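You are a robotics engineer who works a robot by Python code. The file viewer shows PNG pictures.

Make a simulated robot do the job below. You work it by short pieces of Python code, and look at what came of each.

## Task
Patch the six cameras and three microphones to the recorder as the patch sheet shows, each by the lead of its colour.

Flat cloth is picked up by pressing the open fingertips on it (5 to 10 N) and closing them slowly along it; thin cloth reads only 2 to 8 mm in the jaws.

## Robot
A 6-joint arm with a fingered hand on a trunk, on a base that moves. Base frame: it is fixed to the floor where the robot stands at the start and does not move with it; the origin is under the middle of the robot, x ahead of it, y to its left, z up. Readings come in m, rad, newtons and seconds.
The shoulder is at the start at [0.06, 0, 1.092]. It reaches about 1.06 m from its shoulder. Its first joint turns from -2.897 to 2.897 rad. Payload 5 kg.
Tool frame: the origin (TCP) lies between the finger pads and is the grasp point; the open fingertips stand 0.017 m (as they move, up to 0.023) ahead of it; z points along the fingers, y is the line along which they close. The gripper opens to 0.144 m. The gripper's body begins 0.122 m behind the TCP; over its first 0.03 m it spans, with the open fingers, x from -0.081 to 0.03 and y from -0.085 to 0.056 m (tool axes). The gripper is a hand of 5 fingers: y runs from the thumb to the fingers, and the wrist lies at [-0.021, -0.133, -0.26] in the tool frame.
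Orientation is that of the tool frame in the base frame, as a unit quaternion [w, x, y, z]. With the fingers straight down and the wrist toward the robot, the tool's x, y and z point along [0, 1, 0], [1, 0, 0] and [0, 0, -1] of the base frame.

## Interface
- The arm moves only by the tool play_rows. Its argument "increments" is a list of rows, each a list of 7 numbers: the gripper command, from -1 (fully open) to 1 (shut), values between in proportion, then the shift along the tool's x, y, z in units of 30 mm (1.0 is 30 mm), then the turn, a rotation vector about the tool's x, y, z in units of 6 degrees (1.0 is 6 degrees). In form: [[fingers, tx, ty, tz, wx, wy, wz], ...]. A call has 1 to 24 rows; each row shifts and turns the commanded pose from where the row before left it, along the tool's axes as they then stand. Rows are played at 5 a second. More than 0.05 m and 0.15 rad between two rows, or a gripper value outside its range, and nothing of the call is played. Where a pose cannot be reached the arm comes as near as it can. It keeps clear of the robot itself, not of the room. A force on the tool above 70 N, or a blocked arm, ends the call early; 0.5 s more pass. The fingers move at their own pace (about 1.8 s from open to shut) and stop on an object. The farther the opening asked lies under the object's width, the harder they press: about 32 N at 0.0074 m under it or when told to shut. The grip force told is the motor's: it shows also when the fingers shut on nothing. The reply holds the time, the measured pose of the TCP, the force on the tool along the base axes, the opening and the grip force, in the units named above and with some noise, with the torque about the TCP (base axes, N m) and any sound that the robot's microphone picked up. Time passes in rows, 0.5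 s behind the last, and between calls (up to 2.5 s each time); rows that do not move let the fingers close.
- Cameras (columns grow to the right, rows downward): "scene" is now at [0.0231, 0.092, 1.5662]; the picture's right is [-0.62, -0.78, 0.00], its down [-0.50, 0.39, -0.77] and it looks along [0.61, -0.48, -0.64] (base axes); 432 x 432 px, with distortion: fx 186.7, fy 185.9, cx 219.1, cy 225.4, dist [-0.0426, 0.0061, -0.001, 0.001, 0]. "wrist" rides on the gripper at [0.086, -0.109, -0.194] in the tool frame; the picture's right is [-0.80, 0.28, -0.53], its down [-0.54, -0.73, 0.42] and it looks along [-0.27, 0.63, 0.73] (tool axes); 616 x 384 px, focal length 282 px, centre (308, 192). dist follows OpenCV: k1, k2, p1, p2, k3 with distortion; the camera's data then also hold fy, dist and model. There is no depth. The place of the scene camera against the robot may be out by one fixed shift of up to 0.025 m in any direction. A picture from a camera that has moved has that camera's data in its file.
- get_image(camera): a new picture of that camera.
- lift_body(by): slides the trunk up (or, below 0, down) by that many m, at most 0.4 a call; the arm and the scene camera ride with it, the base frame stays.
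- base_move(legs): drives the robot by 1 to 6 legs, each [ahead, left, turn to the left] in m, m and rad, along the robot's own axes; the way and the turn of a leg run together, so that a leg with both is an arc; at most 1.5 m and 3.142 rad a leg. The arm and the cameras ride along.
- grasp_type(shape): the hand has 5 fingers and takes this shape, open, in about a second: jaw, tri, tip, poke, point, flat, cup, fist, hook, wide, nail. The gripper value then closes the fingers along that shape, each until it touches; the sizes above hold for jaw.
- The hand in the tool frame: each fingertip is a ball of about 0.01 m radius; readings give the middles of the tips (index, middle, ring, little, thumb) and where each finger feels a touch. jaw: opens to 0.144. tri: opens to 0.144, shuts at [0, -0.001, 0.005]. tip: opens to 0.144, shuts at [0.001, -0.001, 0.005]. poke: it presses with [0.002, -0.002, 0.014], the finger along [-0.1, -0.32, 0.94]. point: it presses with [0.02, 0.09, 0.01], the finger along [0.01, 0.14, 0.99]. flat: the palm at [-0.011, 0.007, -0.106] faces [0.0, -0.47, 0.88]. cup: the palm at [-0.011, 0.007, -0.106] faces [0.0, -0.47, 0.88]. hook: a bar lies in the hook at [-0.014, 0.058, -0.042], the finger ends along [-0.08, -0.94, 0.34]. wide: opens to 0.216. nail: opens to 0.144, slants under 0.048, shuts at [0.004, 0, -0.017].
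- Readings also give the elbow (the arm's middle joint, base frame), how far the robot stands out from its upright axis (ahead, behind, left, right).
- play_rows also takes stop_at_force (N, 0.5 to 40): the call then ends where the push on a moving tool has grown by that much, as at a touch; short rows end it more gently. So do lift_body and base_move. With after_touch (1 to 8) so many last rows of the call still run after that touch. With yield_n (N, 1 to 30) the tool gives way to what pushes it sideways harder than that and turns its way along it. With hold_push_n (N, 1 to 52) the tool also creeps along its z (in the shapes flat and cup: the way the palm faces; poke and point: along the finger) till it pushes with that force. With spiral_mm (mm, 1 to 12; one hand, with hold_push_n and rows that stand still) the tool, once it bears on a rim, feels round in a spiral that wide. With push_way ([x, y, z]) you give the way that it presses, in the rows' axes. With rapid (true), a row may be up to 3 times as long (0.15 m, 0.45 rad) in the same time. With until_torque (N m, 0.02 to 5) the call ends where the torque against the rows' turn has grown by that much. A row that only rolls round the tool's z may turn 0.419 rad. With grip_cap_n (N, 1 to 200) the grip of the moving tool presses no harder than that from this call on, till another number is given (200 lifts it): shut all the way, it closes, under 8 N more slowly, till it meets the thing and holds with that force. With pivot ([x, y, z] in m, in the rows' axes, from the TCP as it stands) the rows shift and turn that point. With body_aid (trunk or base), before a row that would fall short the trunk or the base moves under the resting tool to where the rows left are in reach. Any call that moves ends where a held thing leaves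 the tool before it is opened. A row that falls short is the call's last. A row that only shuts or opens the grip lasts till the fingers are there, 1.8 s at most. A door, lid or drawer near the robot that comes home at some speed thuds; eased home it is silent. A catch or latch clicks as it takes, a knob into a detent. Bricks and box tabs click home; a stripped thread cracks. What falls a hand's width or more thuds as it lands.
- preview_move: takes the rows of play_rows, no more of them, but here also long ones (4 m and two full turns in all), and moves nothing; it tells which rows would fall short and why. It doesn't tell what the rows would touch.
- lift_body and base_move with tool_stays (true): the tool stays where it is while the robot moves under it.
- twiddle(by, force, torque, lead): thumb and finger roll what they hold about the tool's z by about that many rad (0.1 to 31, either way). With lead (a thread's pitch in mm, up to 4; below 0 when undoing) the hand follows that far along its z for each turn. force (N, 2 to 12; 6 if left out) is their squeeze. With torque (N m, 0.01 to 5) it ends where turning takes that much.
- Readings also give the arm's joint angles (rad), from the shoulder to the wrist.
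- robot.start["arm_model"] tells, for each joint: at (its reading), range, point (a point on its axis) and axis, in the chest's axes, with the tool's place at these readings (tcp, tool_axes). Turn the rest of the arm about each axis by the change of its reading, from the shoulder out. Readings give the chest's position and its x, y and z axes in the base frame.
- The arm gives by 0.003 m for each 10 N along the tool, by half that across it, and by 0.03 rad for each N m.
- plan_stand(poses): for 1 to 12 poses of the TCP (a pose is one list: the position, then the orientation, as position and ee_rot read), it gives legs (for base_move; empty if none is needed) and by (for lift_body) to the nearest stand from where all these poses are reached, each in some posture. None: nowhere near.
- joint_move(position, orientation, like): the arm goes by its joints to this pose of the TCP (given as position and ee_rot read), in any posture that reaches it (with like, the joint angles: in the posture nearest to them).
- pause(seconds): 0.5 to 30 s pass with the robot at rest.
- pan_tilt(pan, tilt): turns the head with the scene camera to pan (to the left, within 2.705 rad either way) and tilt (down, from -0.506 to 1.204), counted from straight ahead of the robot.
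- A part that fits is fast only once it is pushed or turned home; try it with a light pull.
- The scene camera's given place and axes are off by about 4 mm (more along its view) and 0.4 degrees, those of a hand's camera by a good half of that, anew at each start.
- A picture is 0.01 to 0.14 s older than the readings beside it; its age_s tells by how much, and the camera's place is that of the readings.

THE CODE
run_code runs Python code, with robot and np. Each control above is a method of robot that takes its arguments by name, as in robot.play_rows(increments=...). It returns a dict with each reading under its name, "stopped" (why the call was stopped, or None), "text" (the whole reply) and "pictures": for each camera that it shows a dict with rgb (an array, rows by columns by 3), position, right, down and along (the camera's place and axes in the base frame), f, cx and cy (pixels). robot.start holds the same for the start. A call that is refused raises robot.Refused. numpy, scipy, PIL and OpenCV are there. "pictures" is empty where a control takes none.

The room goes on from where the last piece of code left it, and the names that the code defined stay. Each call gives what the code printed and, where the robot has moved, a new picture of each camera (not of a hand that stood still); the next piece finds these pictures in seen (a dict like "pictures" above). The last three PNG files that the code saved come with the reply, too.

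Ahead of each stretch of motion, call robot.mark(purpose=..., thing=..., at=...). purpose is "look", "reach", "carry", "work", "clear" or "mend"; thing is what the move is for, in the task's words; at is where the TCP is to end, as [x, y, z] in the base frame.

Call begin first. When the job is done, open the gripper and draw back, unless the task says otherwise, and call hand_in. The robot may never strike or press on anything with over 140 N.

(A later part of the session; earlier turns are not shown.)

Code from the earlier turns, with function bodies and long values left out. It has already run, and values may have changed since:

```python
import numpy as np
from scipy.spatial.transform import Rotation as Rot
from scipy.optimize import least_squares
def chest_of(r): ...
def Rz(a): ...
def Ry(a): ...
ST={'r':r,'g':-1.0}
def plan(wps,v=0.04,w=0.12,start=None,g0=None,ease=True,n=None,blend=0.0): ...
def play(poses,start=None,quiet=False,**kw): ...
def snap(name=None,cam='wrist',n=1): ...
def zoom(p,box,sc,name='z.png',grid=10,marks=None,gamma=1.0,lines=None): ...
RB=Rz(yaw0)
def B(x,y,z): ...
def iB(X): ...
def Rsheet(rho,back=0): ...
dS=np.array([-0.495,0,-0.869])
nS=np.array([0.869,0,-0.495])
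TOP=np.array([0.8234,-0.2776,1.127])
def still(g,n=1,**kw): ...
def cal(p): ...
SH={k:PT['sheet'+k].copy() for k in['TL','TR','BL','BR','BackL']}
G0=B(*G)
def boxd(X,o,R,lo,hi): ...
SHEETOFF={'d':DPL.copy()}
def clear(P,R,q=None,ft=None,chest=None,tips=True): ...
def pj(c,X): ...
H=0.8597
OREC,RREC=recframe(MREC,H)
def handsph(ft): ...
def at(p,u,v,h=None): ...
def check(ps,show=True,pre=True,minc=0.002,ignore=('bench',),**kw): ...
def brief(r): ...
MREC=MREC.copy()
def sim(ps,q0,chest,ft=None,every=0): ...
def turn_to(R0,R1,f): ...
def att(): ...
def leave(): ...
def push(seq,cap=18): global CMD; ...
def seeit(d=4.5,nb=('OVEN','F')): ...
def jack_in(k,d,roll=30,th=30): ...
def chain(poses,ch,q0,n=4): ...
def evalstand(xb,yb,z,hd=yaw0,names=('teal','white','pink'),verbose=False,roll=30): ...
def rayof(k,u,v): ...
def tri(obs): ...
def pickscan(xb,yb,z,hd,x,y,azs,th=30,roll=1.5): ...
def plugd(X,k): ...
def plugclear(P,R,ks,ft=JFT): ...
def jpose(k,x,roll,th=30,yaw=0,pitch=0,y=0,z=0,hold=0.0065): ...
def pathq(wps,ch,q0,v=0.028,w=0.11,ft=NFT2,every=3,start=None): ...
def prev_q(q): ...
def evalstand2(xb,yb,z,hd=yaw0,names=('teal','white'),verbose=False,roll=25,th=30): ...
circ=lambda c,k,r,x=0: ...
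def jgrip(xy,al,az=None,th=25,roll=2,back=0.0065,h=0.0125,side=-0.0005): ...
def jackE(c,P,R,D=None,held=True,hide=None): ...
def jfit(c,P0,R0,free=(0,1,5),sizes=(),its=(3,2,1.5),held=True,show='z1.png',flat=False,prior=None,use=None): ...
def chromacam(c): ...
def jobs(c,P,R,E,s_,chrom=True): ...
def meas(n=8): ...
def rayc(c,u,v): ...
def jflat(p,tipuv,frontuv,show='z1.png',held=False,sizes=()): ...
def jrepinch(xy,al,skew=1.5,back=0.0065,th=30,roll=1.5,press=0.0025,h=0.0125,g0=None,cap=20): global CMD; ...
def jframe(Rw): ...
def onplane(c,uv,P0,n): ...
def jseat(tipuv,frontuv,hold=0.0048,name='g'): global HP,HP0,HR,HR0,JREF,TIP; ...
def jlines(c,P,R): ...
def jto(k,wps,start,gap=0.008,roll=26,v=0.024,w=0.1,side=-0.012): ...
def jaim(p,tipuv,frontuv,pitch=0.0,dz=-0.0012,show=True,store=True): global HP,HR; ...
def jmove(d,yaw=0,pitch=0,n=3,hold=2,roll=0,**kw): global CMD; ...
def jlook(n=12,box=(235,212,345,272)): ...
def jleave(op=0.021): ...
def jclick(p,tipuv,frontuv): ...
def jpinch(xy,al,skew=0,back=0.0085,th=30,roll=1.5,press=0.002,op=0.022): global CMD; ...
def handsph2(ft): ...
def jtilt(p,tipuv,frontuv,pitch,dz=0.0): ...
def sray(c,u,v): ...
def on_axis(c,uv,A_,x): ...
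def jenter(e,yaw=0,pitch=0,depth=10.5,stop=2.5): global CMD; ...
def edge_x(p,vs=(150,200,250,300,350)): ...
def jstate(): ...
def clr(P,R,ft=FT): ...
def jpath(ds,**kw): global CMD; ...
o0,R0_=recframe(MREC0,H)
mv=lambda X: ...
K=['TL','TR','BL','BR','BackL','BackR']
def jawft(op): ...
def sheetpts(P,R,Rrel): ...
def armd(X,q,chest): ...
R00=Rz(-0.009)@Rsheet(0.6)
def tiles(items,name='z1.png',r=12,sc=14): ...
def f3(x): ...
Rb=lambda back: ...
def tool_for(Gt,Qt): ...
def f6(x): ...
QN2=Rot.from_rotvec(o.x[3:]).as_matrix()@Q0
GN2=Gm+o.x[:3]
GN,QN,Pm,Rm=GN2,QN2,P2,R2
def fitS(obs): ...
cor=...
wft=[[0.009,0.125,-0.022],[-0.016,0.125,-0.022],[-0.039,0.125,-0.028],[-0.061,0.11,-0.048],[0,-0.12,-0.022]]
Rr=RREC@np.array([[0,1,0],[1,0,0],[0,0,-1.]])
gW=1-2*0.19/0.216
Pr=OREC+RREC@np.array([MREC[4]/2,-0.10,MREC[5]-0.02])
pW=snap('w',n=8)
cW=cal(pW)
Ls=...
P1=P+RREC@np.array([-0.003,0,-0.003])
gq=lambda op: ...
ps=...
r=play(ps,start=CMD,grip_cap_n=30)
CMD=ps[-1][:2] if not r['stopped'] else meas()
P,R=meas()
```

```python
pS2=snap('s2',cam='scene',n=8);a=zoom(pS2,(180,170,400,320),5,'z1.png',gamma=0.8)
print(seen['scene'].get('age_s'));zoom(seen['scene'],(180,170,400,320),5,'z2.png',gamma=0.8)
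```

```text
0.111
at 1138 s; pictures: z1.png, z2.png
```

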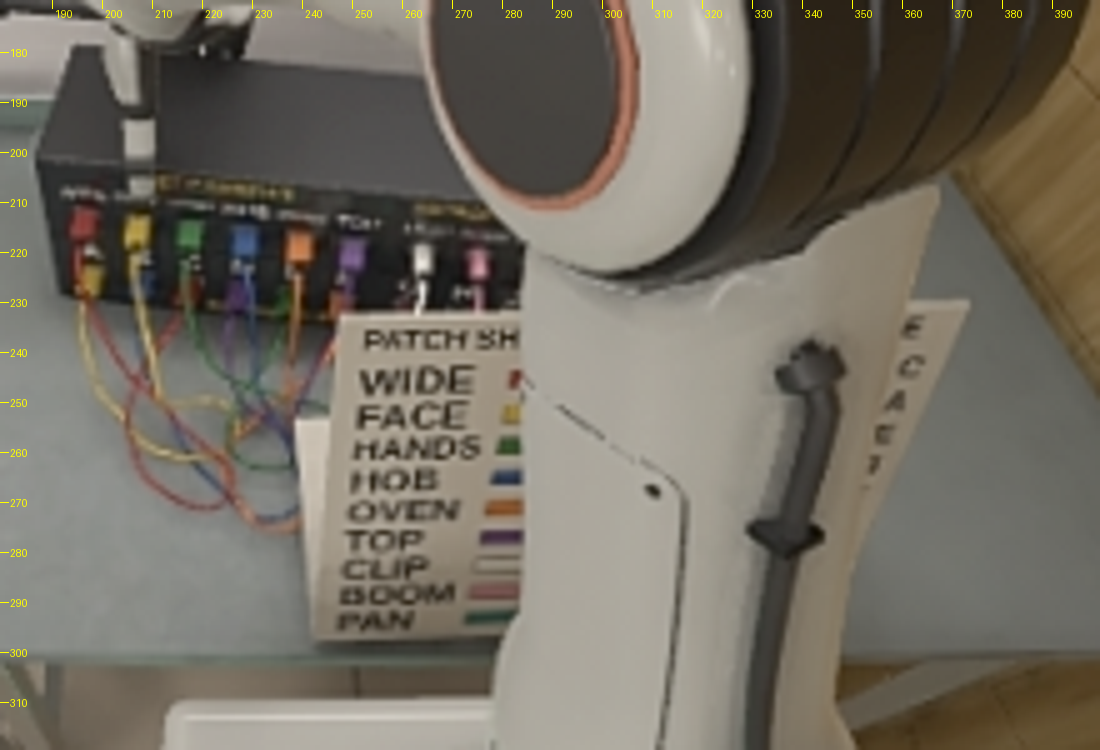

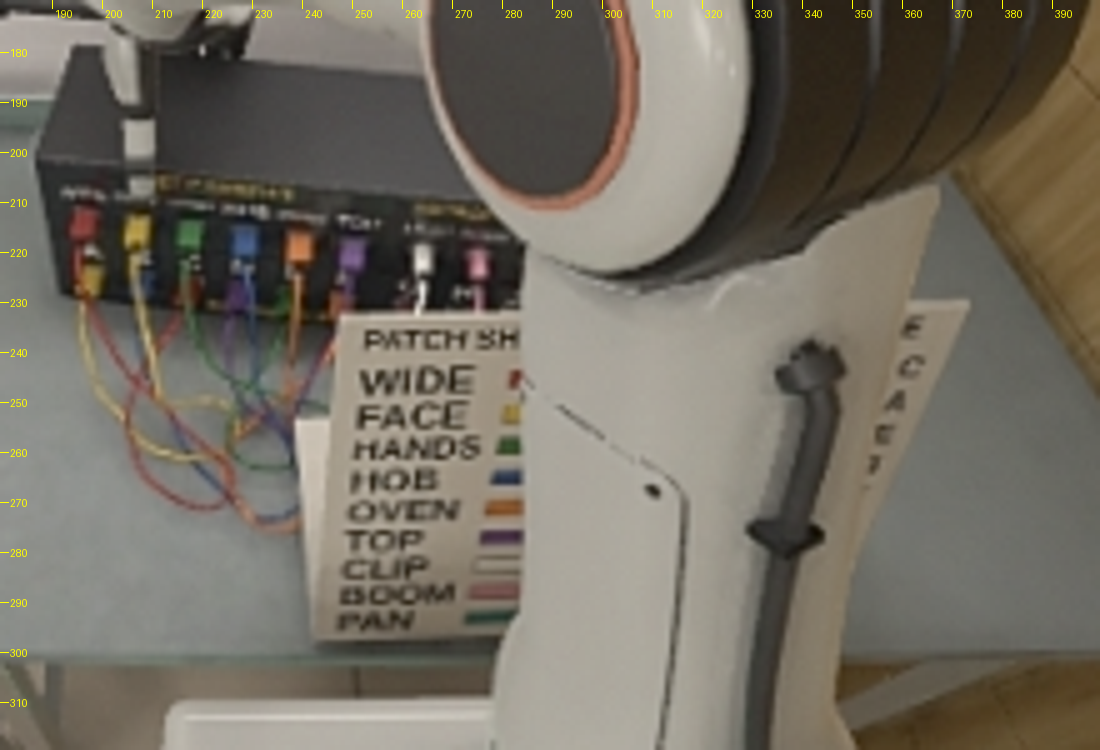

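```python
cS=cal(pS2)
fitS([(cS,'TL',247.2,231.9),(cS,'TR',373.6,229.3),(cS,'BL',242.2,297.6),(cS,'BackL',238.7,253.2)])
r=robot.pause(seconds=1.0);ST['r']=r;brief(r);print([l for l in r['text'].split('\n') if 'heard' in l])
pS3=snap('s3',cam='scene',n=8);zoom(pS3,(180,170,400,320),5,'z1.png',gamma=0.8)
q=np.array(r['joint angles']);X=sheetpts(G0+B(-0.05,-0.01,0.015),R00,R00);print('arm to sheet',armd(X,q,chest_of(r)))
```

```text
[-0.  -0.   0.   0.   0.1 -0.2 -0.2  0.2] [ 0.1 -5.8  2. ]
TL [-70.  -2.  11.] 71
TR [-56.  -2.  11.] 57
BL [-43.  -6.  -2.] 44
BR [-29.  -6.  -3.] 29
BackL [-44.   0.  17.] 47
BackR [-30.   0.  16.] 34
t:1139.0 | position:[1.0106, -0.2542, 1.0433] | ft_force:[1.9, -3.5, 7.5] | mean force:[2.48, -3.68, 7.59] | ft_torque:[0.09, -0.02, -0.03] | opening:0.1558 | finger_force:27.8 | joint angles:[-0.393, 0.323, 0.0, 1.852, -0.86, 0.562, 0.951] | stopped:  | ['touch: [[0.01, 0.0815, -0.0158], [-0.0161, 0.0815, 0.0033], [-0.0392, 0.081, -0.0049], -, [-0.0003, -0.0794, -0.0152]]']
[]
arm to sheet 0.180900007366855
at 1139 s; pictures: scene, wrist, z1.png
```

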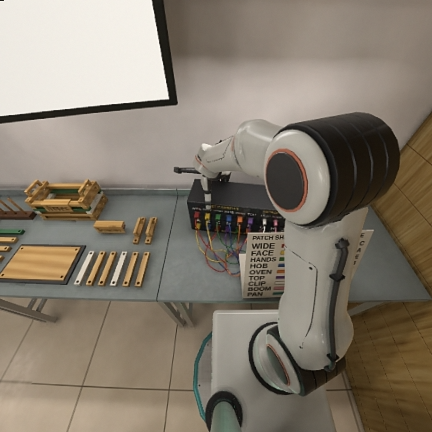

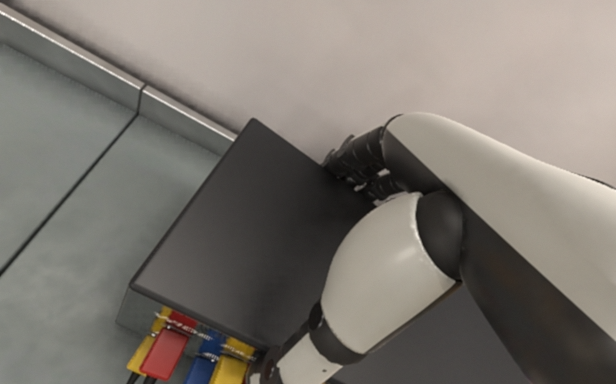

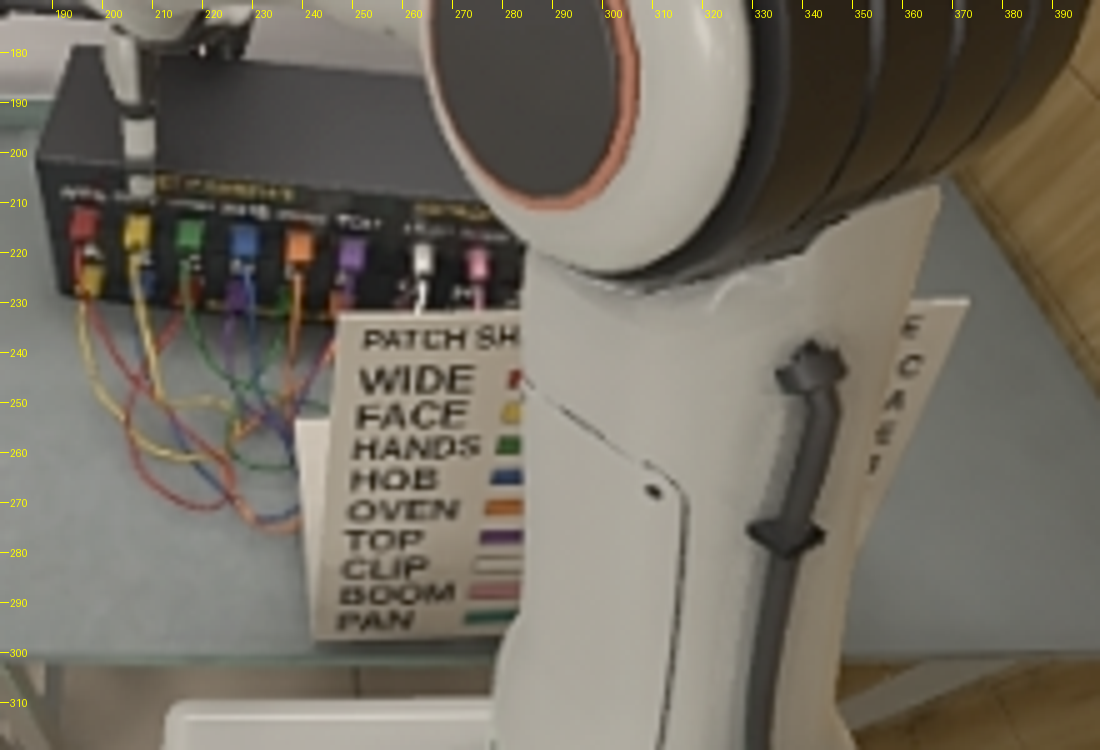

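```python
P,R=CMD
ps=[(P+RREC@np.array([0.0003,0.0,0.0])*f+[0,0,0.0065*f],R,1) for f in (0.25,0.55,0.85,1,1,1)]
r=play(ps,start=CMD);CMD=ps[-1][:2] if not r['stopped'] else meas()
print(r['fingertips'],RREC.T@np.array(r.get('mean force',r['ft_force'])))
P,R=meas();print(np.round(RREC.T@(P-Pr)*1000,1))
```

```text
t:1140.3 | position:[1.0101, -0.2552, 1.0421] | ft_force:[7.5, -3.5, -3.8] | mean force:[6.74, -3.82, -4.09] | ft_torque:[0.15, 0.02, 0.15] | opening:0.1557 | finger_force:30.1 | joint angles:[-0.393, 0.319, 0.0, 1.854, -0.852, 0.565, 0.935] | stopped:  | ['touch: [[0.0088, 0.0824, -0.0166], [-0.0159, 0.0811, 0.0029], [-0.039, 0.0805, -0.0041], -, [0.0008, -0.0776, -0.015]]']
[[0.0072, 0.092, -0.0015], [-0.0156, 0.0886, 0.0035], [-0.0392, 0.0881, -0.0026], [-0.0608, 0.0793, -0.0258], [0.0019, -0.0874, 0.0009]] [ 7.7224 -0.6207 -4.09  ]
[1.9 1.8 5.6]
at 1140 s; pictures: scene, wrist
```

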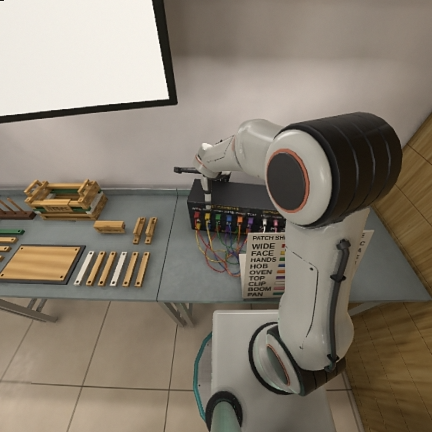

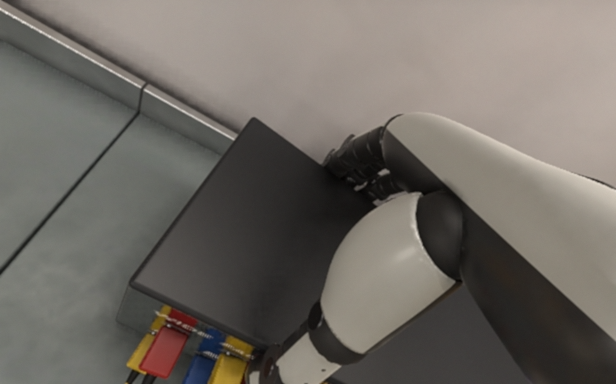

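```python
piv=OREC+RREC@np.array([0.078,-0.43,0]);P0,R0=CMD;ANG=np.radians(5.0)
ps=[]
for f,dz in [(0.0,0.0015),(0.05,0.0028),(0.15,0.003),(0.28,0.003),(0.42,0.003),(0.56,0.003),(0.7,0.003),(0.83,0.003),(0.93,0.003),(1,0.003),(1,0.003),(1,0.003)]:
    Q=Rz(ANG*f);ps.append((piv+Q@(P0-piv)+[0,0,dz],Q@R0,1))
q=sim(ps,ST['r']['joint angles'],chest_of(ST['r']),ft=ST['r']['fingertips'])
r=play(ps,start=CMD,stop_at_force=18);CMD=ps[-1][:2] if not r['stopped'] else meas()
print(r['fingertips'],RREC.T@np.array(r.get('mean force',r['ft_force'])))
pW=snap('w',n=8);cW=cal(pW)
cor0={k:o0+R0_@np.array(v) for k,v in dict(FL=(0,0,MREC[5]),BL=(MREC[4],0,MREC[5]),FR=(0,-MREC[3],MREC[5]),BR=(MREC[4],-MREC[3],MREC[5])).items()}
Ls=[pj(cW,np.array([cor0[a]+(cor0[b]-cor0[a])*f for f in np.linspace(0,1,12)])) for a,b in (('FL','FR'),('FL','BL'),('BL','BR'))]
zoom(pW,(60,80,420,384),3,'z1.png',grid=50,lines=Ls,gamma=0.7)
pS3=snap('s3',cam='scene',n=8);cS=cal(pS3);zoom(pS3,(170,170,390,320),5,'z2.png',gamma=0.8,lines=[pj(cS,np.array([cor0[k] for k in ('FL','BL','BR','FR','FL')]))])
```

```text
12 rows err 0.0 dq 0.02 margin [2.46 1.71 0.62 1.99 2.29 2.05] end [-0.41  0.24  1.95 -0.83  0.5   0.9 ] {'rec': (-0.02, 8)}
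t:1143.0 | position:[0.9857, -0.2423, 1.0442] | ft_force:[12.9, -2.2, -7.7] | mean force:[12.46, -2.37, -7.83] | ft_torque:[0.18, 0.21, 0.3] | opening:0.1547 | finger_force:30.1 | joint angles:[-0.393, 0.246, 0.0, 1.948, -0.78, 0.487, 0.846] | stopped:  | ['touch: [[0.0096, 0.0856, -0.0157], [-0.0161, 0.0843, 0.0015], [-0.0396, 0.0837, -0.0066], -, [0.0024, -0.0751, -0.0116]]']
[[0.0074, 0.0963, -0.0022], [-0.0157, 0.0922, 0.0019], [-0.0388, 0.0921, -0.0033], [-0.0608, 0.0793, -0.0258], [0.0036, -0.0809, 0.0006]] [12.297   3.1067 -7.83  ]
at 1143 s; pictures: scene, wrist, z1.png, z2.png
```

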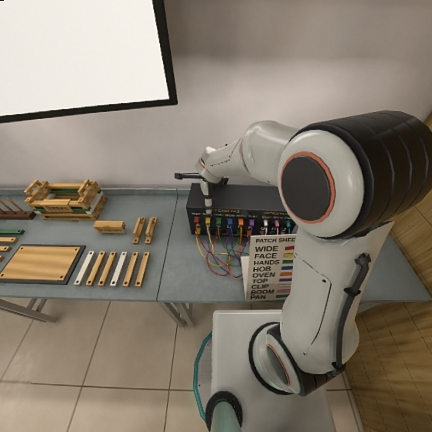

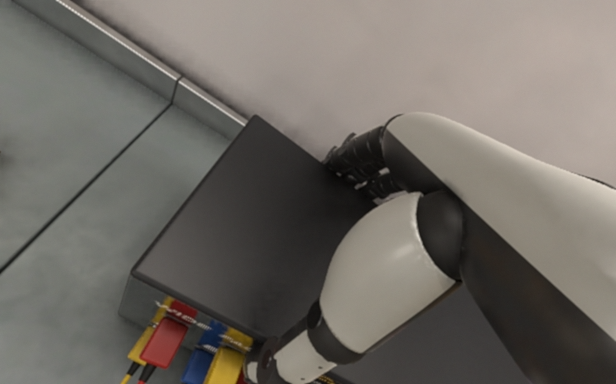

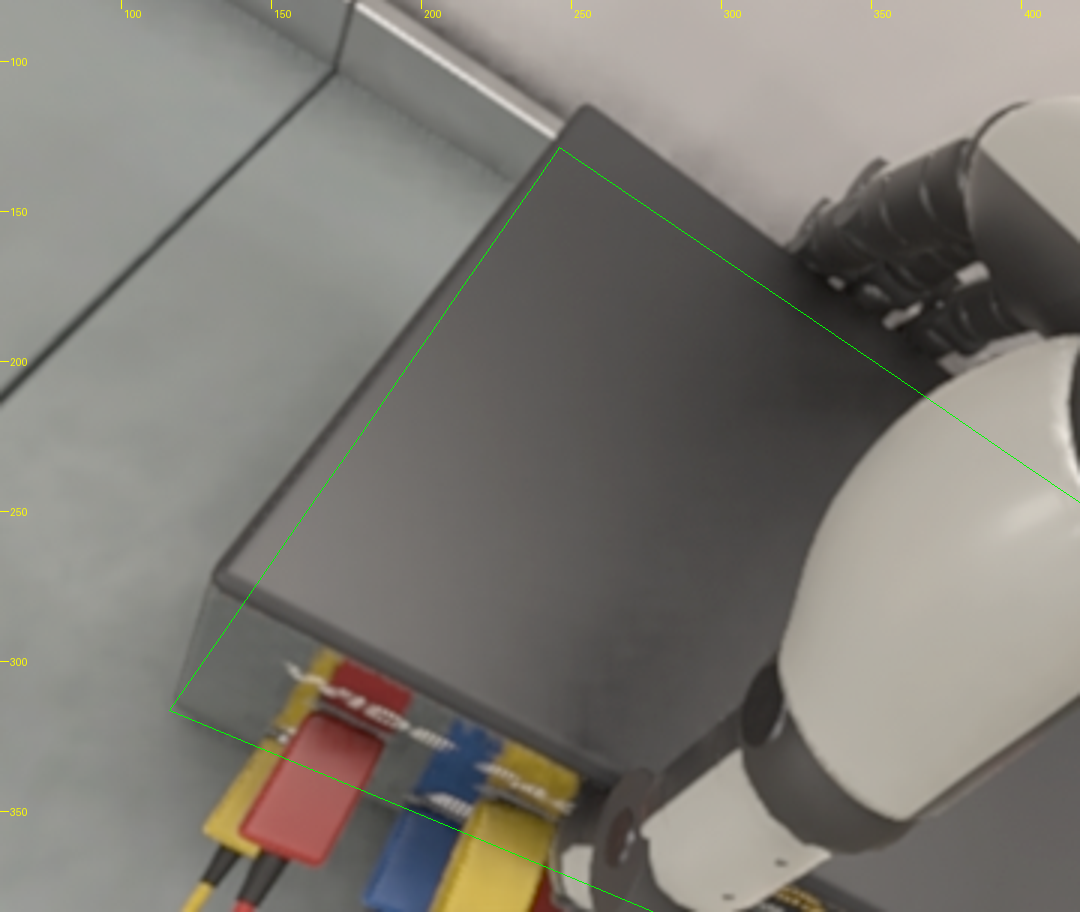

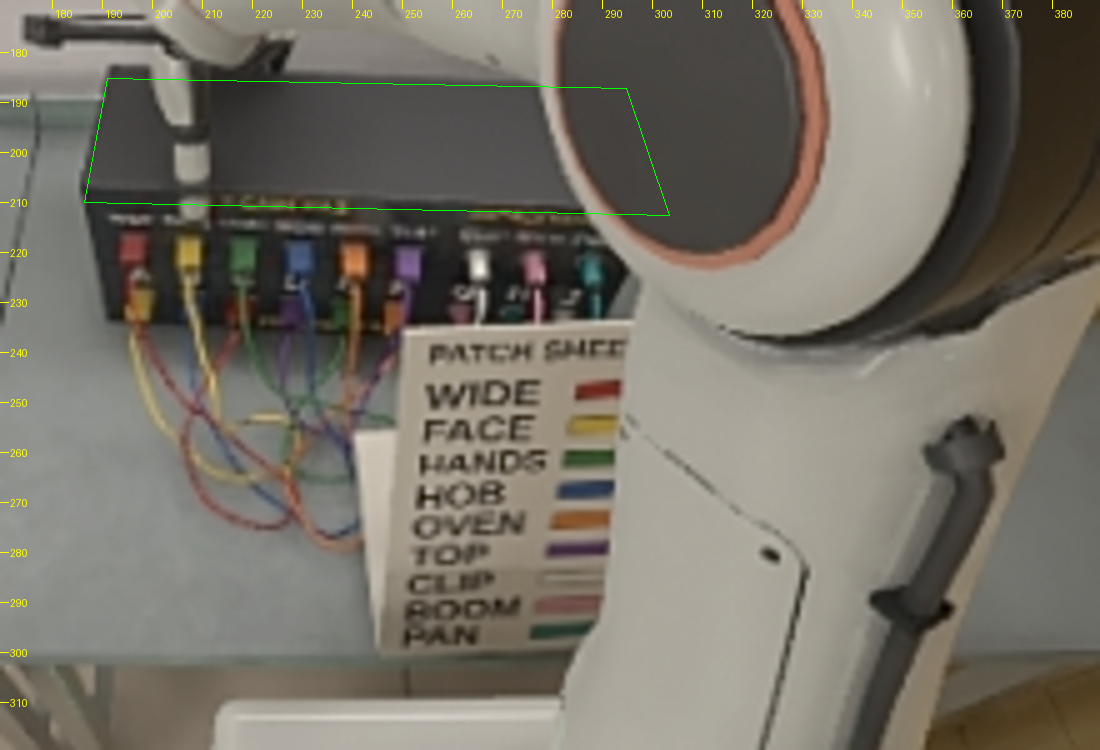

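```python
P,R=CMD;u_=R@np.array([0,1.,0]);u_[2]=0
P1=P+u_*0.006-[0,0,0.004]
ps=[(P+(P1-P)*0.4,R,1),(P+(P1-P)*0.8,R,1),(P1,R,1),(P1,R,1),(P1,R,1)]
r=play(ps,start=CMD);CMD=ps[-1][:2] if not r['stopped'] else meas();print(RREC.T@np.array(r.get('mean force',r['ft_force'])))
P,R=CMD
robot.mark(purpose='clear',thing='the recorder',at=B(0.95,-0.12,1.2).tolist())
ps=[(P,R,gq(0.162)),(P,R,gq(0.178)),(P+[0,0,0.003],R,gq(0.19))]
Rs2=Rz(0.03)@Rsheet(0.45,0.25)
ps+=plan([(P+[0,0,0.05],R,gq(0.19)),(P+B(-0.03,-0.08,0.11),turn_to(R,Rs2,0.25),gq(0.17)),(B(0.88,-0.2,1.23),turn_to(R,Rs2,0.7),gq(0.144))],v=0.03,w=0.09,start=ps[-1][:2],g0=ps[-1][2],blend=0.8)
SHEETOFF['d']=np.array([-0.07,-0.01,0.012])
q=sim(ps[6:],ST['r']['joint angles'],chest_of(ST['r']),ft=wft)
print([round(clear(P_,R_,ft=wft)['sheet'],3) for P_,R_,g_ in ps[::2]])
r=play(ps,start=CMD);CMD=ps[-1][:2] if not r['stopped'] else meas()
pS=snap('s',cam='scene',n=10);zoom(pS,(180,170,400,320),5,'z1.png',gamma=0.8)
```

```text
t:1144.0 | position:[0.9866, -0.2436, 1.0438] | ft_force:[-0.9, 1.3, 1.4] | mean force:[-1.21, 2.53, 1.18] | ft_torque:[0.12, 0.01, 0.15] | opening:0.1546 | finger_force:29.9 | joint angles:[-0.391, 0.257, 0.0, 1.941, -0.791, 0.487, 0.859] | stopped:  | ['touch: [[0.0096, 0.0835, -0.0146], [-0.0146, 0.0832, 0.0026], [-0.0386, 0.0825, -0.0057], -, [0.0032, -0.0767, -0.0135]]']
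[-2.1642  1.7836  1.18  ]
11 rows err 0.0 dq 0.44 margin [2.46 1.3  0.58 2.07 1.61 2.14] end [ 0.41 -0.16  1.93  0.13  1.25 -0.78] {}
[0.177, 0.176, 0.166, 0.131, 0.104, 0.094, 0.101, 0.112, 0.122]
t:1150.0 | position:[0.7804, -0.452, 1.2272] | ft_force:[0.4, 0.1, -1.0] | ft_torque:[0.0, -0.01, 0.03] | opening:0.1407 | finger_force:0.1 | joint angles:[0.405, -0.159, 0.0, 1.936, 0.12, 1.251, -0.777] | stopped:  | []
at 1150 s; pictures: scene, wrist, z1.png
```

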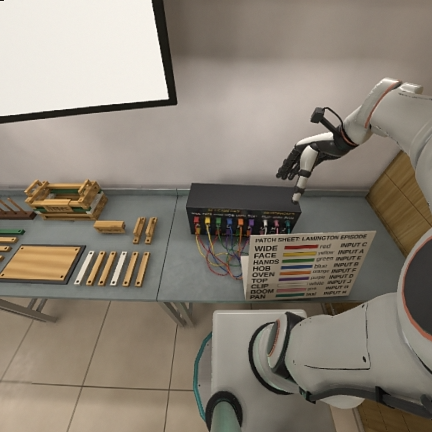

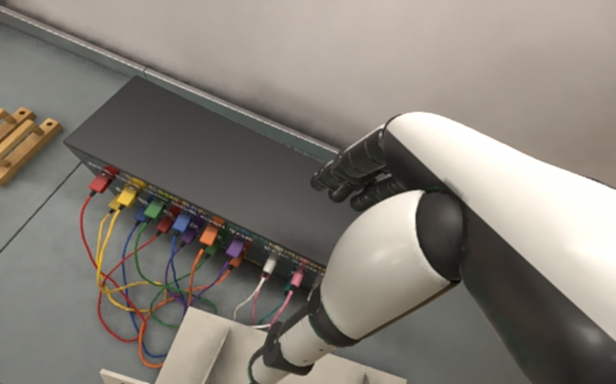

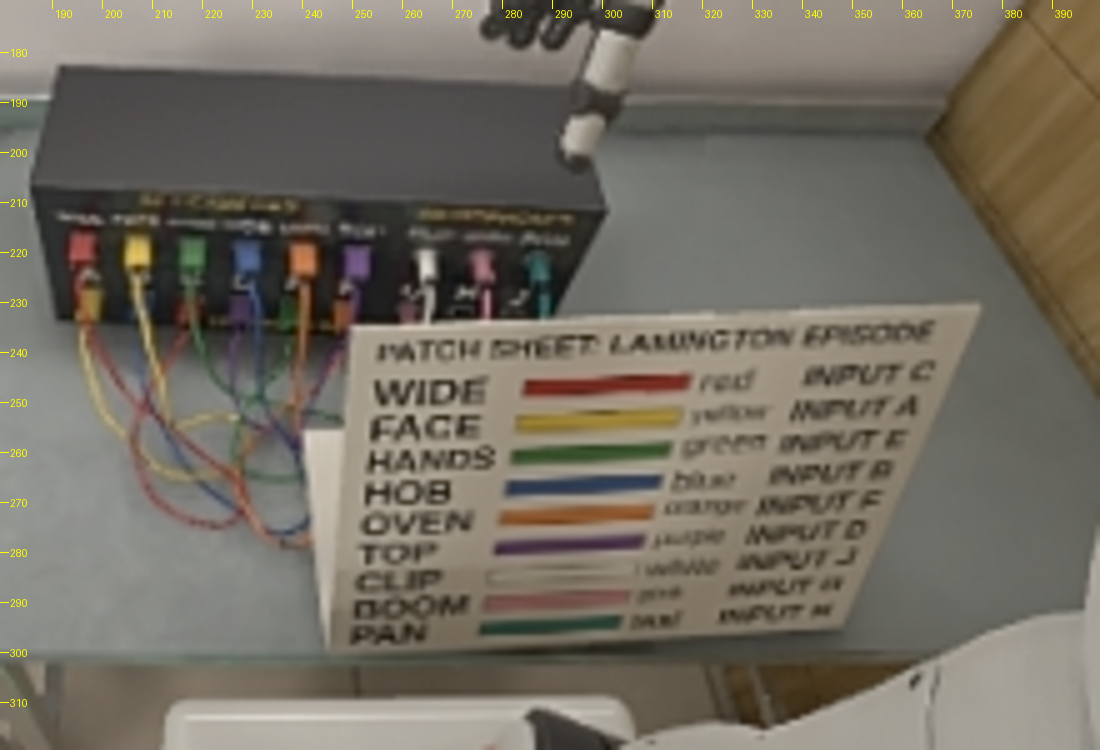

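```python
cS=cal(pS);pW=snap('w',n=8);cW=cal(pW)
obs=[(cS,'TL',249.8,234.2),(cS,'TR',375.9,230.0),(cS,'BL',245.3,300.3),(cS,'BR',348.2,295.6),(cS,'BackL',240.4,255.4),(cW,'TL',100.5,370),(cW,'BackL',188.5,305.5)]
def fitS(obs):
    f=lambda x:np.concatenate([pj(c_,G0+x[:3]+Rot.from_rotvec(x[3:]).as_matrix()@(SH[k]-G0))[0]-[u_,v_] for c_,k,u_,v_ in obs])
    o=least_squares(f,np.r_[B(-0.026,-0.005,0.009),0,0,0]);print(np.round(o.fun,1),np.round(np.degrees(RB.T@o.x[3:]),1));Q=Rot.from_rotvec(o.x[3:]).as_matrix()
    for k in K: d=iB(G0+o.x[:3]+Q@(SH[k]-G0)-SH[k]);print(k,np.round(d*1000),round(np.linalg.norm(d)*1000))
    return G0+o.x[:3],Q
GN,QN=fitS(obs)
for nm,c_,uv in [('FL',cS,(185.6,206.3)),('BL',cS,(191.4,182.4)),('FR',cS,(301.2,211.6)),('FL',cW,(63,141)),('BL',cW,(137.5,75))]:
    print(nm,np.round((at(pS if c_ is cS else pW,*uv,MREC[5])-iB(cor0[nm]))*1000,1))
zoom(pW,(50,120,350,384),4,'z1.png',gamma=0.7)
```

```text
[ 0.1  0.4  1.   0.  -0.5  0.1 -0.5 -0.7 -0.5  0.1  0.  -0.2  0.   0.4] [ 0.4 -5.9  3.1]
TL [-84. -10.  16.] 86
TR [-62.  -9.  13.] 64
BL [-56. -15.   2.] 58
BR [-34. -15.  -0.] 37
BackL [-58.  -5.  21.] 62
BackR [-35.  -5.  19.] 40
FL [20.5  5.   0. ]
BL [20.1 -0.6  0. ]
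FR [3.7 6.  0. ]
FL [20.1  6.5  0. ]
BL [19.7 -1.9  0. ]
at 1150 s; pictures: z1.png
```

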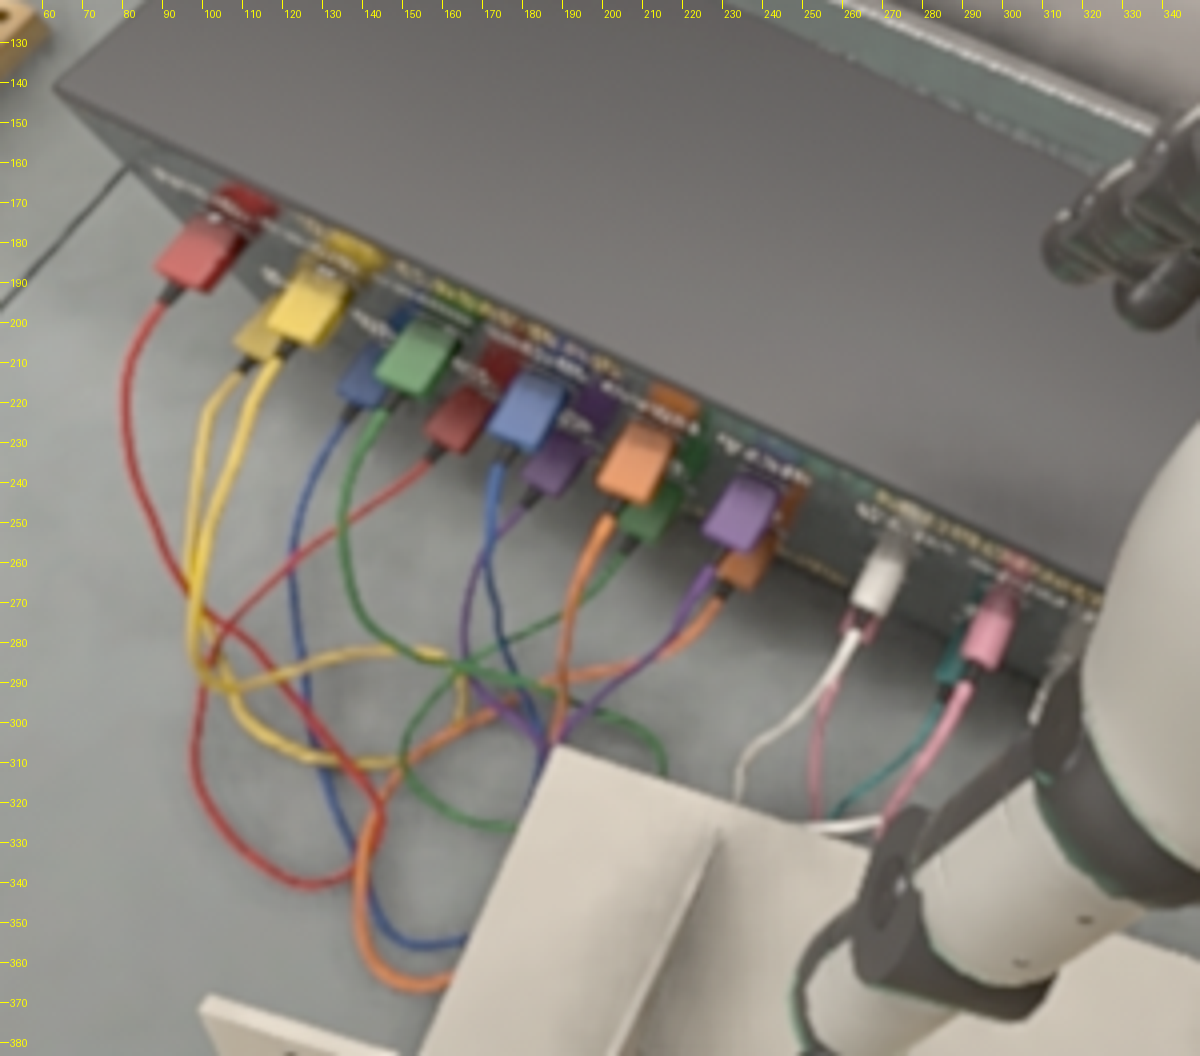

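```python
Rrel=QN2.T@Rm;off=Rm.T@(GN2-Pm);print(np.round(off*1000,1),np.degrees(Rot.from_matrix(Rrel@R00.T).as_rotvec()@RB))
def hand_at(Gp,Q): R_=Q@Rrel;return Gp-R_@off,R_
Pg,Rg=hand_at(GN,QN);Rg=Rz(-0.03)@Rg
def boardd(P,R,ft,Gp,Q):
    S=handsph(ft);X=(P+S[:,:3]@R.T-Gp)@Q+G0
    return (boxd(X,B(*TOP),RB@np.stack([dS,[0,1,0],nS],1),(0,-0.212,-0.003),(0.305,0.212,0.003))-S[:,3]).min()
ch=chest_of(ST['r']);q0=np.array(ST['r']['joint angles'])
ps=plan([(Pg-Rg[:,2]*0.06+B(0.035,0.03,0.045),turn_to(CMD[1],Rg,0.8),gq(0.08)),(Pg-Rg[:,2]*0.05+[0,0,0.008],Rg,gq(0.06)),(Pg,Rg,gq(0.06))],v=0.028,w=0.09,start=CMD,g0=ST['g'],blend=0.7);ps+=[ps[-1]]
SHEETOFF['d']=None
q=sim(ps,q0,ch,ft=jawft(0.06),every=3)
print([round(boardd(P_,R_,jawft(0.108*(1-g_)),GN,QN)*1000) for P_,R_,g_ in ps])
if check(ps,ft=jawft(0.06)) and min(boardd(P_,R_,jawft(0.108*(1-g_)),GN,QN) for P_,R_,g_ in ps)>0.006:
    robot.mark(purpose='mend',thing='the patch sheet, pushed forward by the leads: stand it back in its place',at=Pg.tolist())
    r=play(ps,start=CMD,grip_cap_n=200);CMD=ps[-1][:2];print(r['fingertips'],r.get('touch'))
```

```text
[-0.6 -4.4 -0.5] [1.0728 3.981  4.0468]
12 rows err 0.0 dq 0.1 margin [2.05 1.31 0.51 2.74 1.16 1.78] end [ 0.81  0.06  2.06  0.05  1.56 -1.22] {}
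[[ 0.4  -0.16  1.94  0.12  1.25 -0.78]
 [ 0.57 -0.08  1.9   0.1   1.47 -0.96]
 [ 0.74  0.05  1.85 -0.    1.69 -1.15]
 [ 0.81  0.08  1.97  0.01  1.63 -1.22]
 [ 0.81  0.06  2.06  0.05  1.56 -1.22]]
[99, 93, 85, 77, 68, 54, 38, 25, 23, 23, 23, 23]
12 rows; ikerr 0.0 max dq 0.1 end q [ 0.81  0.06  2.06  0.05  1.56 -1.22] {}
t:1152.8 | position:[0.6219, -0.4943, 1.1109] | ft_force:[0.3, -0.4, 0.2] | ft_torque:[0.02, 0.03, 0.0] | opening:0.0593 | finger_force:0.0 | joint angles:[0.806, 0.065, 0.0, 2.056, 0.04, 1.56, -1.216] | stopped:  | []
[[0.0089, 0.0397, 0.0063], [-0.0169, 0.0401, 0.0051], [-0.0384, 0.0409, 0.0013], [-0.0598, 0.0437, -0.0169], [0.0005, -0.0407, 0.0046]] None
at 1153 s; pictures: scene, wrist
```

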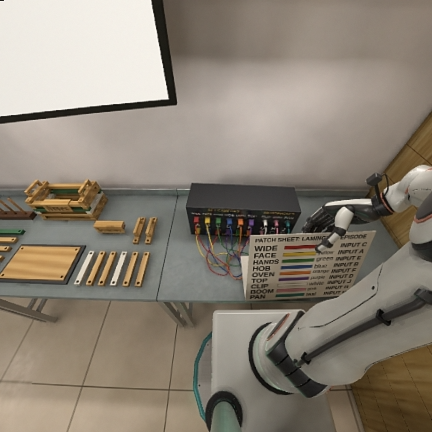

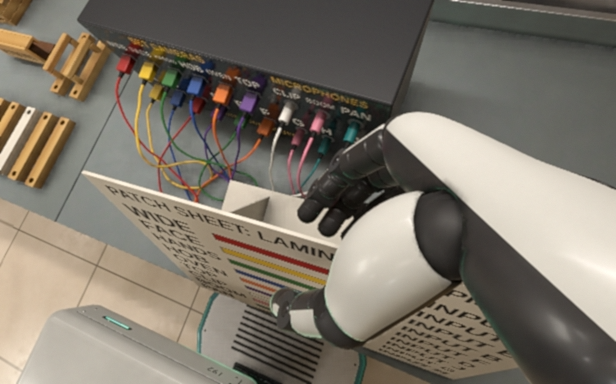

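```python
r=still(1.0,4);print(r['fingertips'],r.get('touch'))
Qt=RB@Ry(-0.07)@RB.T
def Gfor(dx,dy,dz,Q): # bottom front middle off its old place by dx,dy,dz
    bm=(SH['BL']+SH['BR'])/2;return bm+B(dx,dy,dz)-Q@(bm-G0)
if r['finger_force']>15 and r['touch'] and r['touch'][4] is not None:
    Ph,Rh=hand_at(Gfor(-0.02,-0.008,0.075,Qt),Qt)
    robot.mark(purpose='mend',thing='the patch sheet, pushed forward by the leads: stand it back in its place',at=hand_at(Gfor(-0.015,-0.008,0,Qt),Qt)[0].tolist())
    ps=[(Pg+[0,0,0.003],Rg,1)]+plan([(Pg+[0,0,0.05],Rg,1),(Ph,Rh,1)],v=0.012,w=0.03,start=(Pg+[0,0,0.003],Rg),g0=1,blend=1.2);ps+=[ps[-1]]*2
    r=play(ps,start=CMD);CMD=ps[-1][:2]
pS=snap('s',cam='scene',n=10);cS=cal(pS);pW=snap('w',n=8);cW=cal(pW);P2,R2=meas()
Qn=R2@Rrel.T;Gn=P2+R2@off;now=lambda X:Gn+Qn@(X-G0)
it=[(pS,pj(cS,now(SH[k]))[0]) for k in ('TL','TR','BL','BackL')]+[(pW,pj(cW,now(SH[k]))[0]) for k in ('TL','BackL')]
print([np.round(u_,1) for _,u_ in it]);tiles(it,r=14)
```

```text
t:1155.8 | position:[0.6218, -0.4943, 1.1105] | ft_force:[-0.2, -0.8, 0.3] | mean force:[-0.07, -0.16, -0.06] | ft_torque:[0.0, -0.13, 0.05] | opening:0.0001 | finger_force:31.7 | joint angles:[0.808, 0.065, 0.0, 2.058, 0.044, 1.56, -1.22] | stopped:  | ['touch: [[0.0112, 0.0023, 0.0057], [-0.0151, 0.0, 0.0047], [-0.0382, -0.0002, 0.0009], -, [0.0006, -0.0013, 0.0029]]']
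[[0.0103, 0.0085, 0.0056], [-0.0155, 0.0074, 0.0041], [-0.0387, 0.0066, 0.0012], [-0.0597, 0.0071, -0.0172], [0.0006, -0.01, 0.0043]] [[0.0112, 0.0023, 0.0057], [-0.0151, 0.0, 0.0047], [-0.0382, -0.0002, 0.0009], None, [0.0006, -0.0013, 0.0029]]
t:1158.7 | position:[0.6557, -0.5014, 1.182] | ft_force:[-0.3, 0.5, -2.0] | mean force:[-0.23, 0.04, -3.04] | ft_torque:[0.04, -0.11, -0.02] | opening:0.0001 | finger_force:31.7 | joint angles:[0.747, 0.059, 0.0, 1.88, -0.049, 1.745, -1.124] | stopped:  | ['touch: [[0.0024, 0.0033, 0.0053], [-0.0132, 0.0019, 0.0045], [-0.0378, -0.0027, 0.0006], -, [-0.0021, -0.0023, 0.0021]]']
[array([250.8, 209.8]), array([388. , 210.7]), array([244.5, 286. ]), array([241.4, 241.3]), array([ 82.7, 165.8]), array([230.8, 179. ])]
at 1159 s; pictures: scene, wrist, z1.png
```

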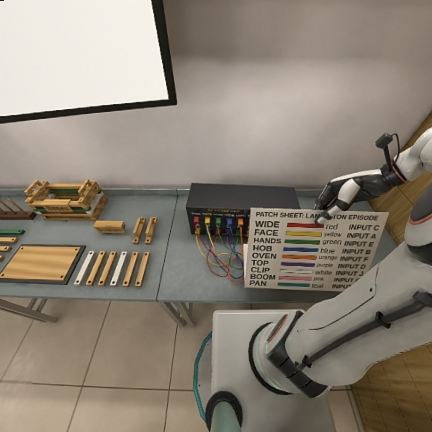

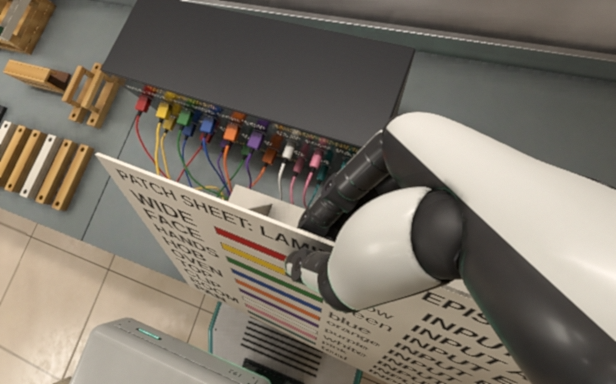

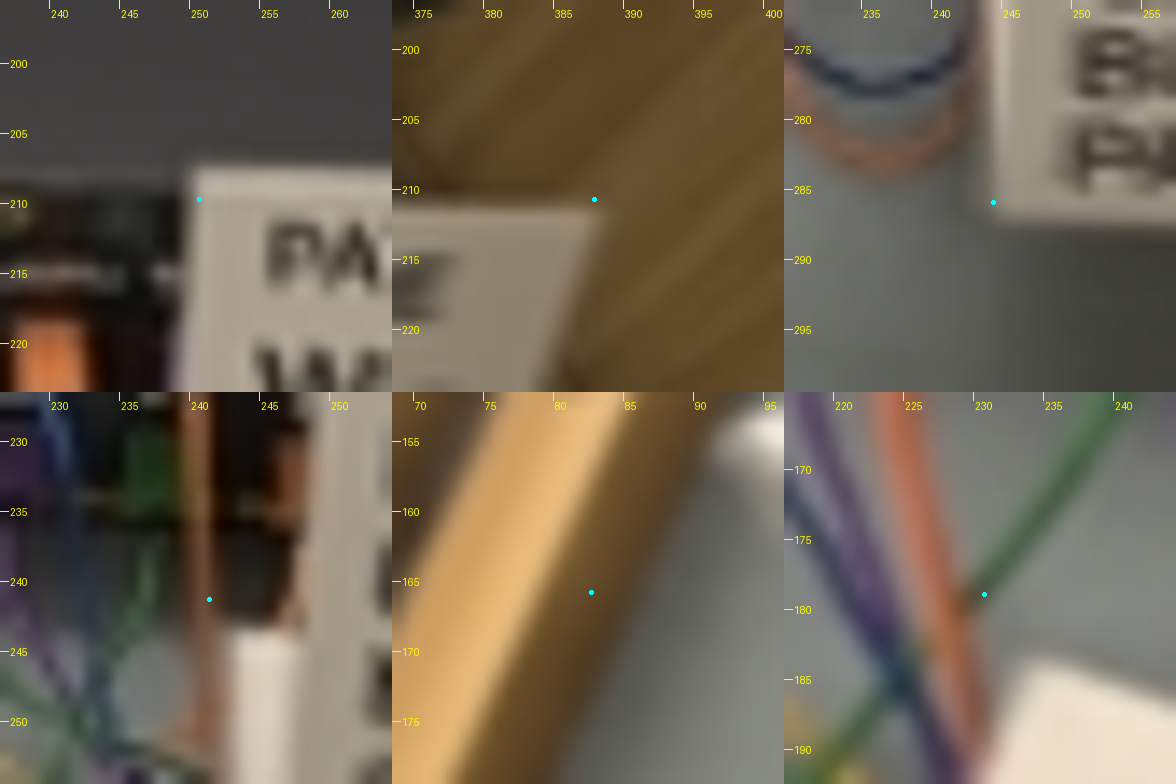

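```python
obs=[(cS,'TL',250.1,207.3),(cS,'TR',389.2,211.1),(cS,'BL',244.4,287.3),(cS,'BackL',243.0,243.4),(cW,'TL',93.7,152.7),(cW,'BackL',234.2,183.2)]
GN,QN=fitS(obs);print(np.round(RB.T@(GN-Gn)*1000,1))
```

```text
[ 0.1 -0.  -0.1 -0.1 -0.2 -0.5 -0.3 -0.1 -0.   0.1  0.2  0.3] [-0.9  0.7 -2.3]
TL [-27.  -8.  80.] 85
TR [-44.  -8.  87.] 98
BL [-30.  -6.  82.] 87
BR [-47.  -6.  89.] 101
BackL [-30. -14.  79.] 86
BackR [-48. -14.  86.] 100
[3.4 0.2 0.3]
at 1159 s; pictures: none, as the robot has not moved
```

```python
Rrel=QN.T@R2;off=R2.T@(GN-P2);CMD=(P2,R2)
Qt=RB@Ry(np.radians(-5))@RB.T
tg=lambda dx,dz:hand_at(G0+B(dx,-0.008,dz),Qt)
ps=plan([(*tg(-0.036,0.07),1),(*tg(-0.038,0.048),1)],v=0.008,w=0.025,start=CMD,g0=1,blend=0.5)
ps2=[(*tg(-0.038-0.004*min(1,(0.048-h_)/0.03),h_),1) for h_ in np.arange(0.043,0.002,-0.004)]
X=sheetpts(G0+B(-0.036,-0.008,0.07),Qt@R00,R00);print(np.round(iB(X.T)[0].max(),3),np.round(X[:,2].min()-H,3))
r=play(ps,start=CMD);CMD=ps[-1][:2];r=robot.play_rows(increments=[[1,0,0,0,0,0,0]]*1);F0=np.array(r.get('mean force',r['ft_force']));print('F',F0)
r=play(ps2,start=CMD,stop_at_force=3.2);CMD=meas() if r['stopped'] else ps2[-1][:2]
P3,R3=meas();print('grip point off its old place',np.round(iB(P3+R3@off)-iB(G0),4))
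pS=snap('s',cam='scene',n=10);cS=cal(pS);pW=snap('w',n=8);cW=cal(pW)
Qn=R3@Rrel.T;Gn=P3+R3@off;now=lambda X:Gn+Qn@(X-G0)
it=[(pS,pj(cS,now(SH[k]))[0]) for k in ('TL','TR','BL','BackL')]+[(pW,pj(cW,now(SH[k]))[0]) for k in ('TL','BackL')]
print([np.round(u_,1) for _,u_ in it]);tiles(it,r=14)
```

```text
0.851 0.062
t:1161.4 | position:[0.6541, -0.5011, 1.1451] | ft_force:[0.3, -0.6, -1.7] | ft_torque:[0.06, -0.07, 0.05] | opening:0.0001 | finger_force:32.4 | joint angles:[0.778, 0.066, 0.0, 1.97, 0.068, 1.625, -1.236] | stopped:  | ['touch: [[0.0063, 0.0024, 0.0069], [-0.0144, -0.0002, 0.0054], [-0.0375, -0.0029, -0.0003], -, [-0.0014, -0.0021, 0.0024]]']
F [-0.51 -0.3  -2.09]
t:1164.2 | position:[0.6504, -0.5004, 1.1138] | ft_force:[-0.2, -0.7, -1.0] | ft_torque:[0.03, -0.05, 0.06] | opening:0.0001 | finger_force:31.8 | joint angles:[0.784, 0.096, 0.0, 2.021, 0.112, 1.539, -1.248] | stopped: stopped in row 10: the force on the tool changed by as much as was ask | ['touch: [[0.0066, 0.0005, 0.0051], [-0.015, 0.0002, 0.0044], [-0.0393, -0.0006, -0.0002], -, [-0.0031, -0.002, 0.0046]]']
grip point off its old place [-0.0401 -0.0078  0.015 ]
[array([248. , 223.8]), array([373.9, 225.2]), array([242. , 290.6]), array([239.7, 248. ]), array([ 93.8, 153. ]), array([234.5, 183.8])]
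at 1164 s; pictures: scene, wrist, z1.png
```

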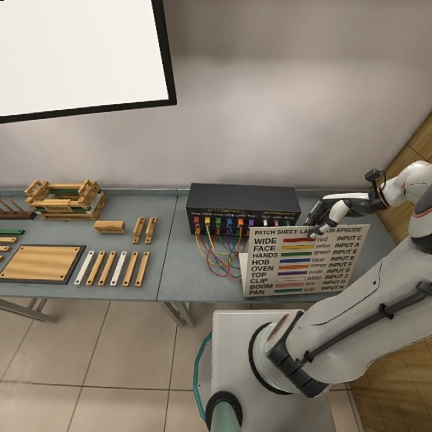

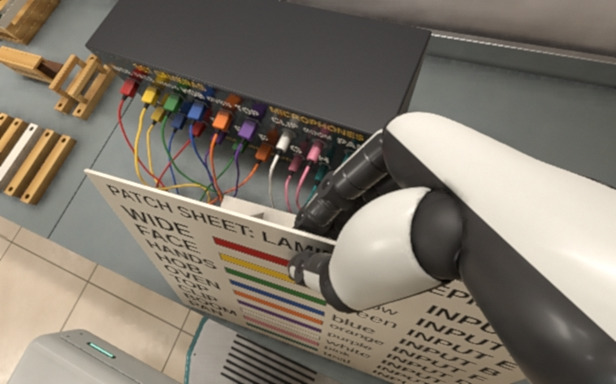

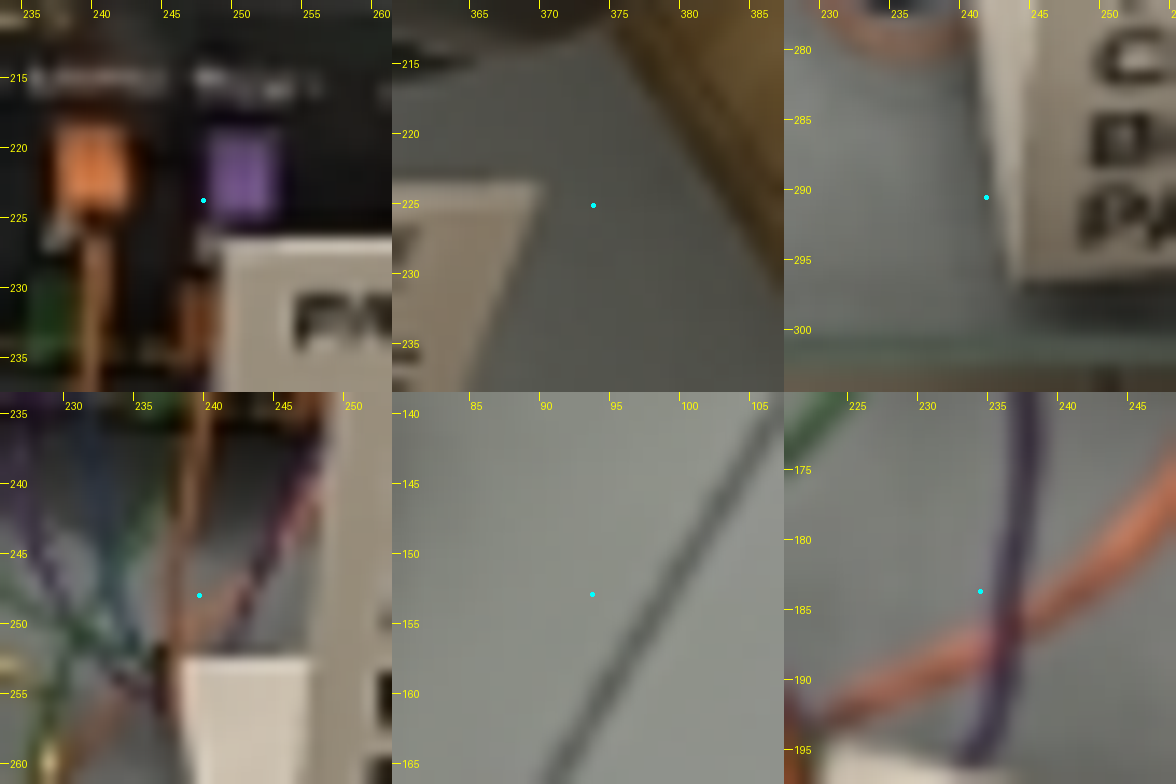

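```python
obs=[(cS,'TL',249.2,226.2),(cS,'TR',370.6,223.4),(cS,'BL',243.8,296.9),(cS,'BackL',238.3,252.2),(cW,'TL',84.5,170),(cW,'BackL',223.2,194.0)]
GN,QN=fitS(obs);print(np.round(RB.T@(GN-Gn)*1000,1))
zoom(pW,(60,60,380,300),4,'z1.png',gamma=0.7)
```

```text
[ 0.9  1.1 -0.5  0.3  0.1 -0.6 -0.4  0.4 -0.3 -0.4  0.5  0.3] [ 2.5 -3.4  4.4]
TL [-59. -13.  20.] 64
TR [-26. -11.   3.] 29
BL [-43. -12.  12.] 47
BR [-10. -10.  -6.] 16
BackL [-44.   3.  24.] 50
BackR [-11.   4.   6.] 13
[-1.  -4.1 -4.3]
at 1164 s; pictures: z1.png
```

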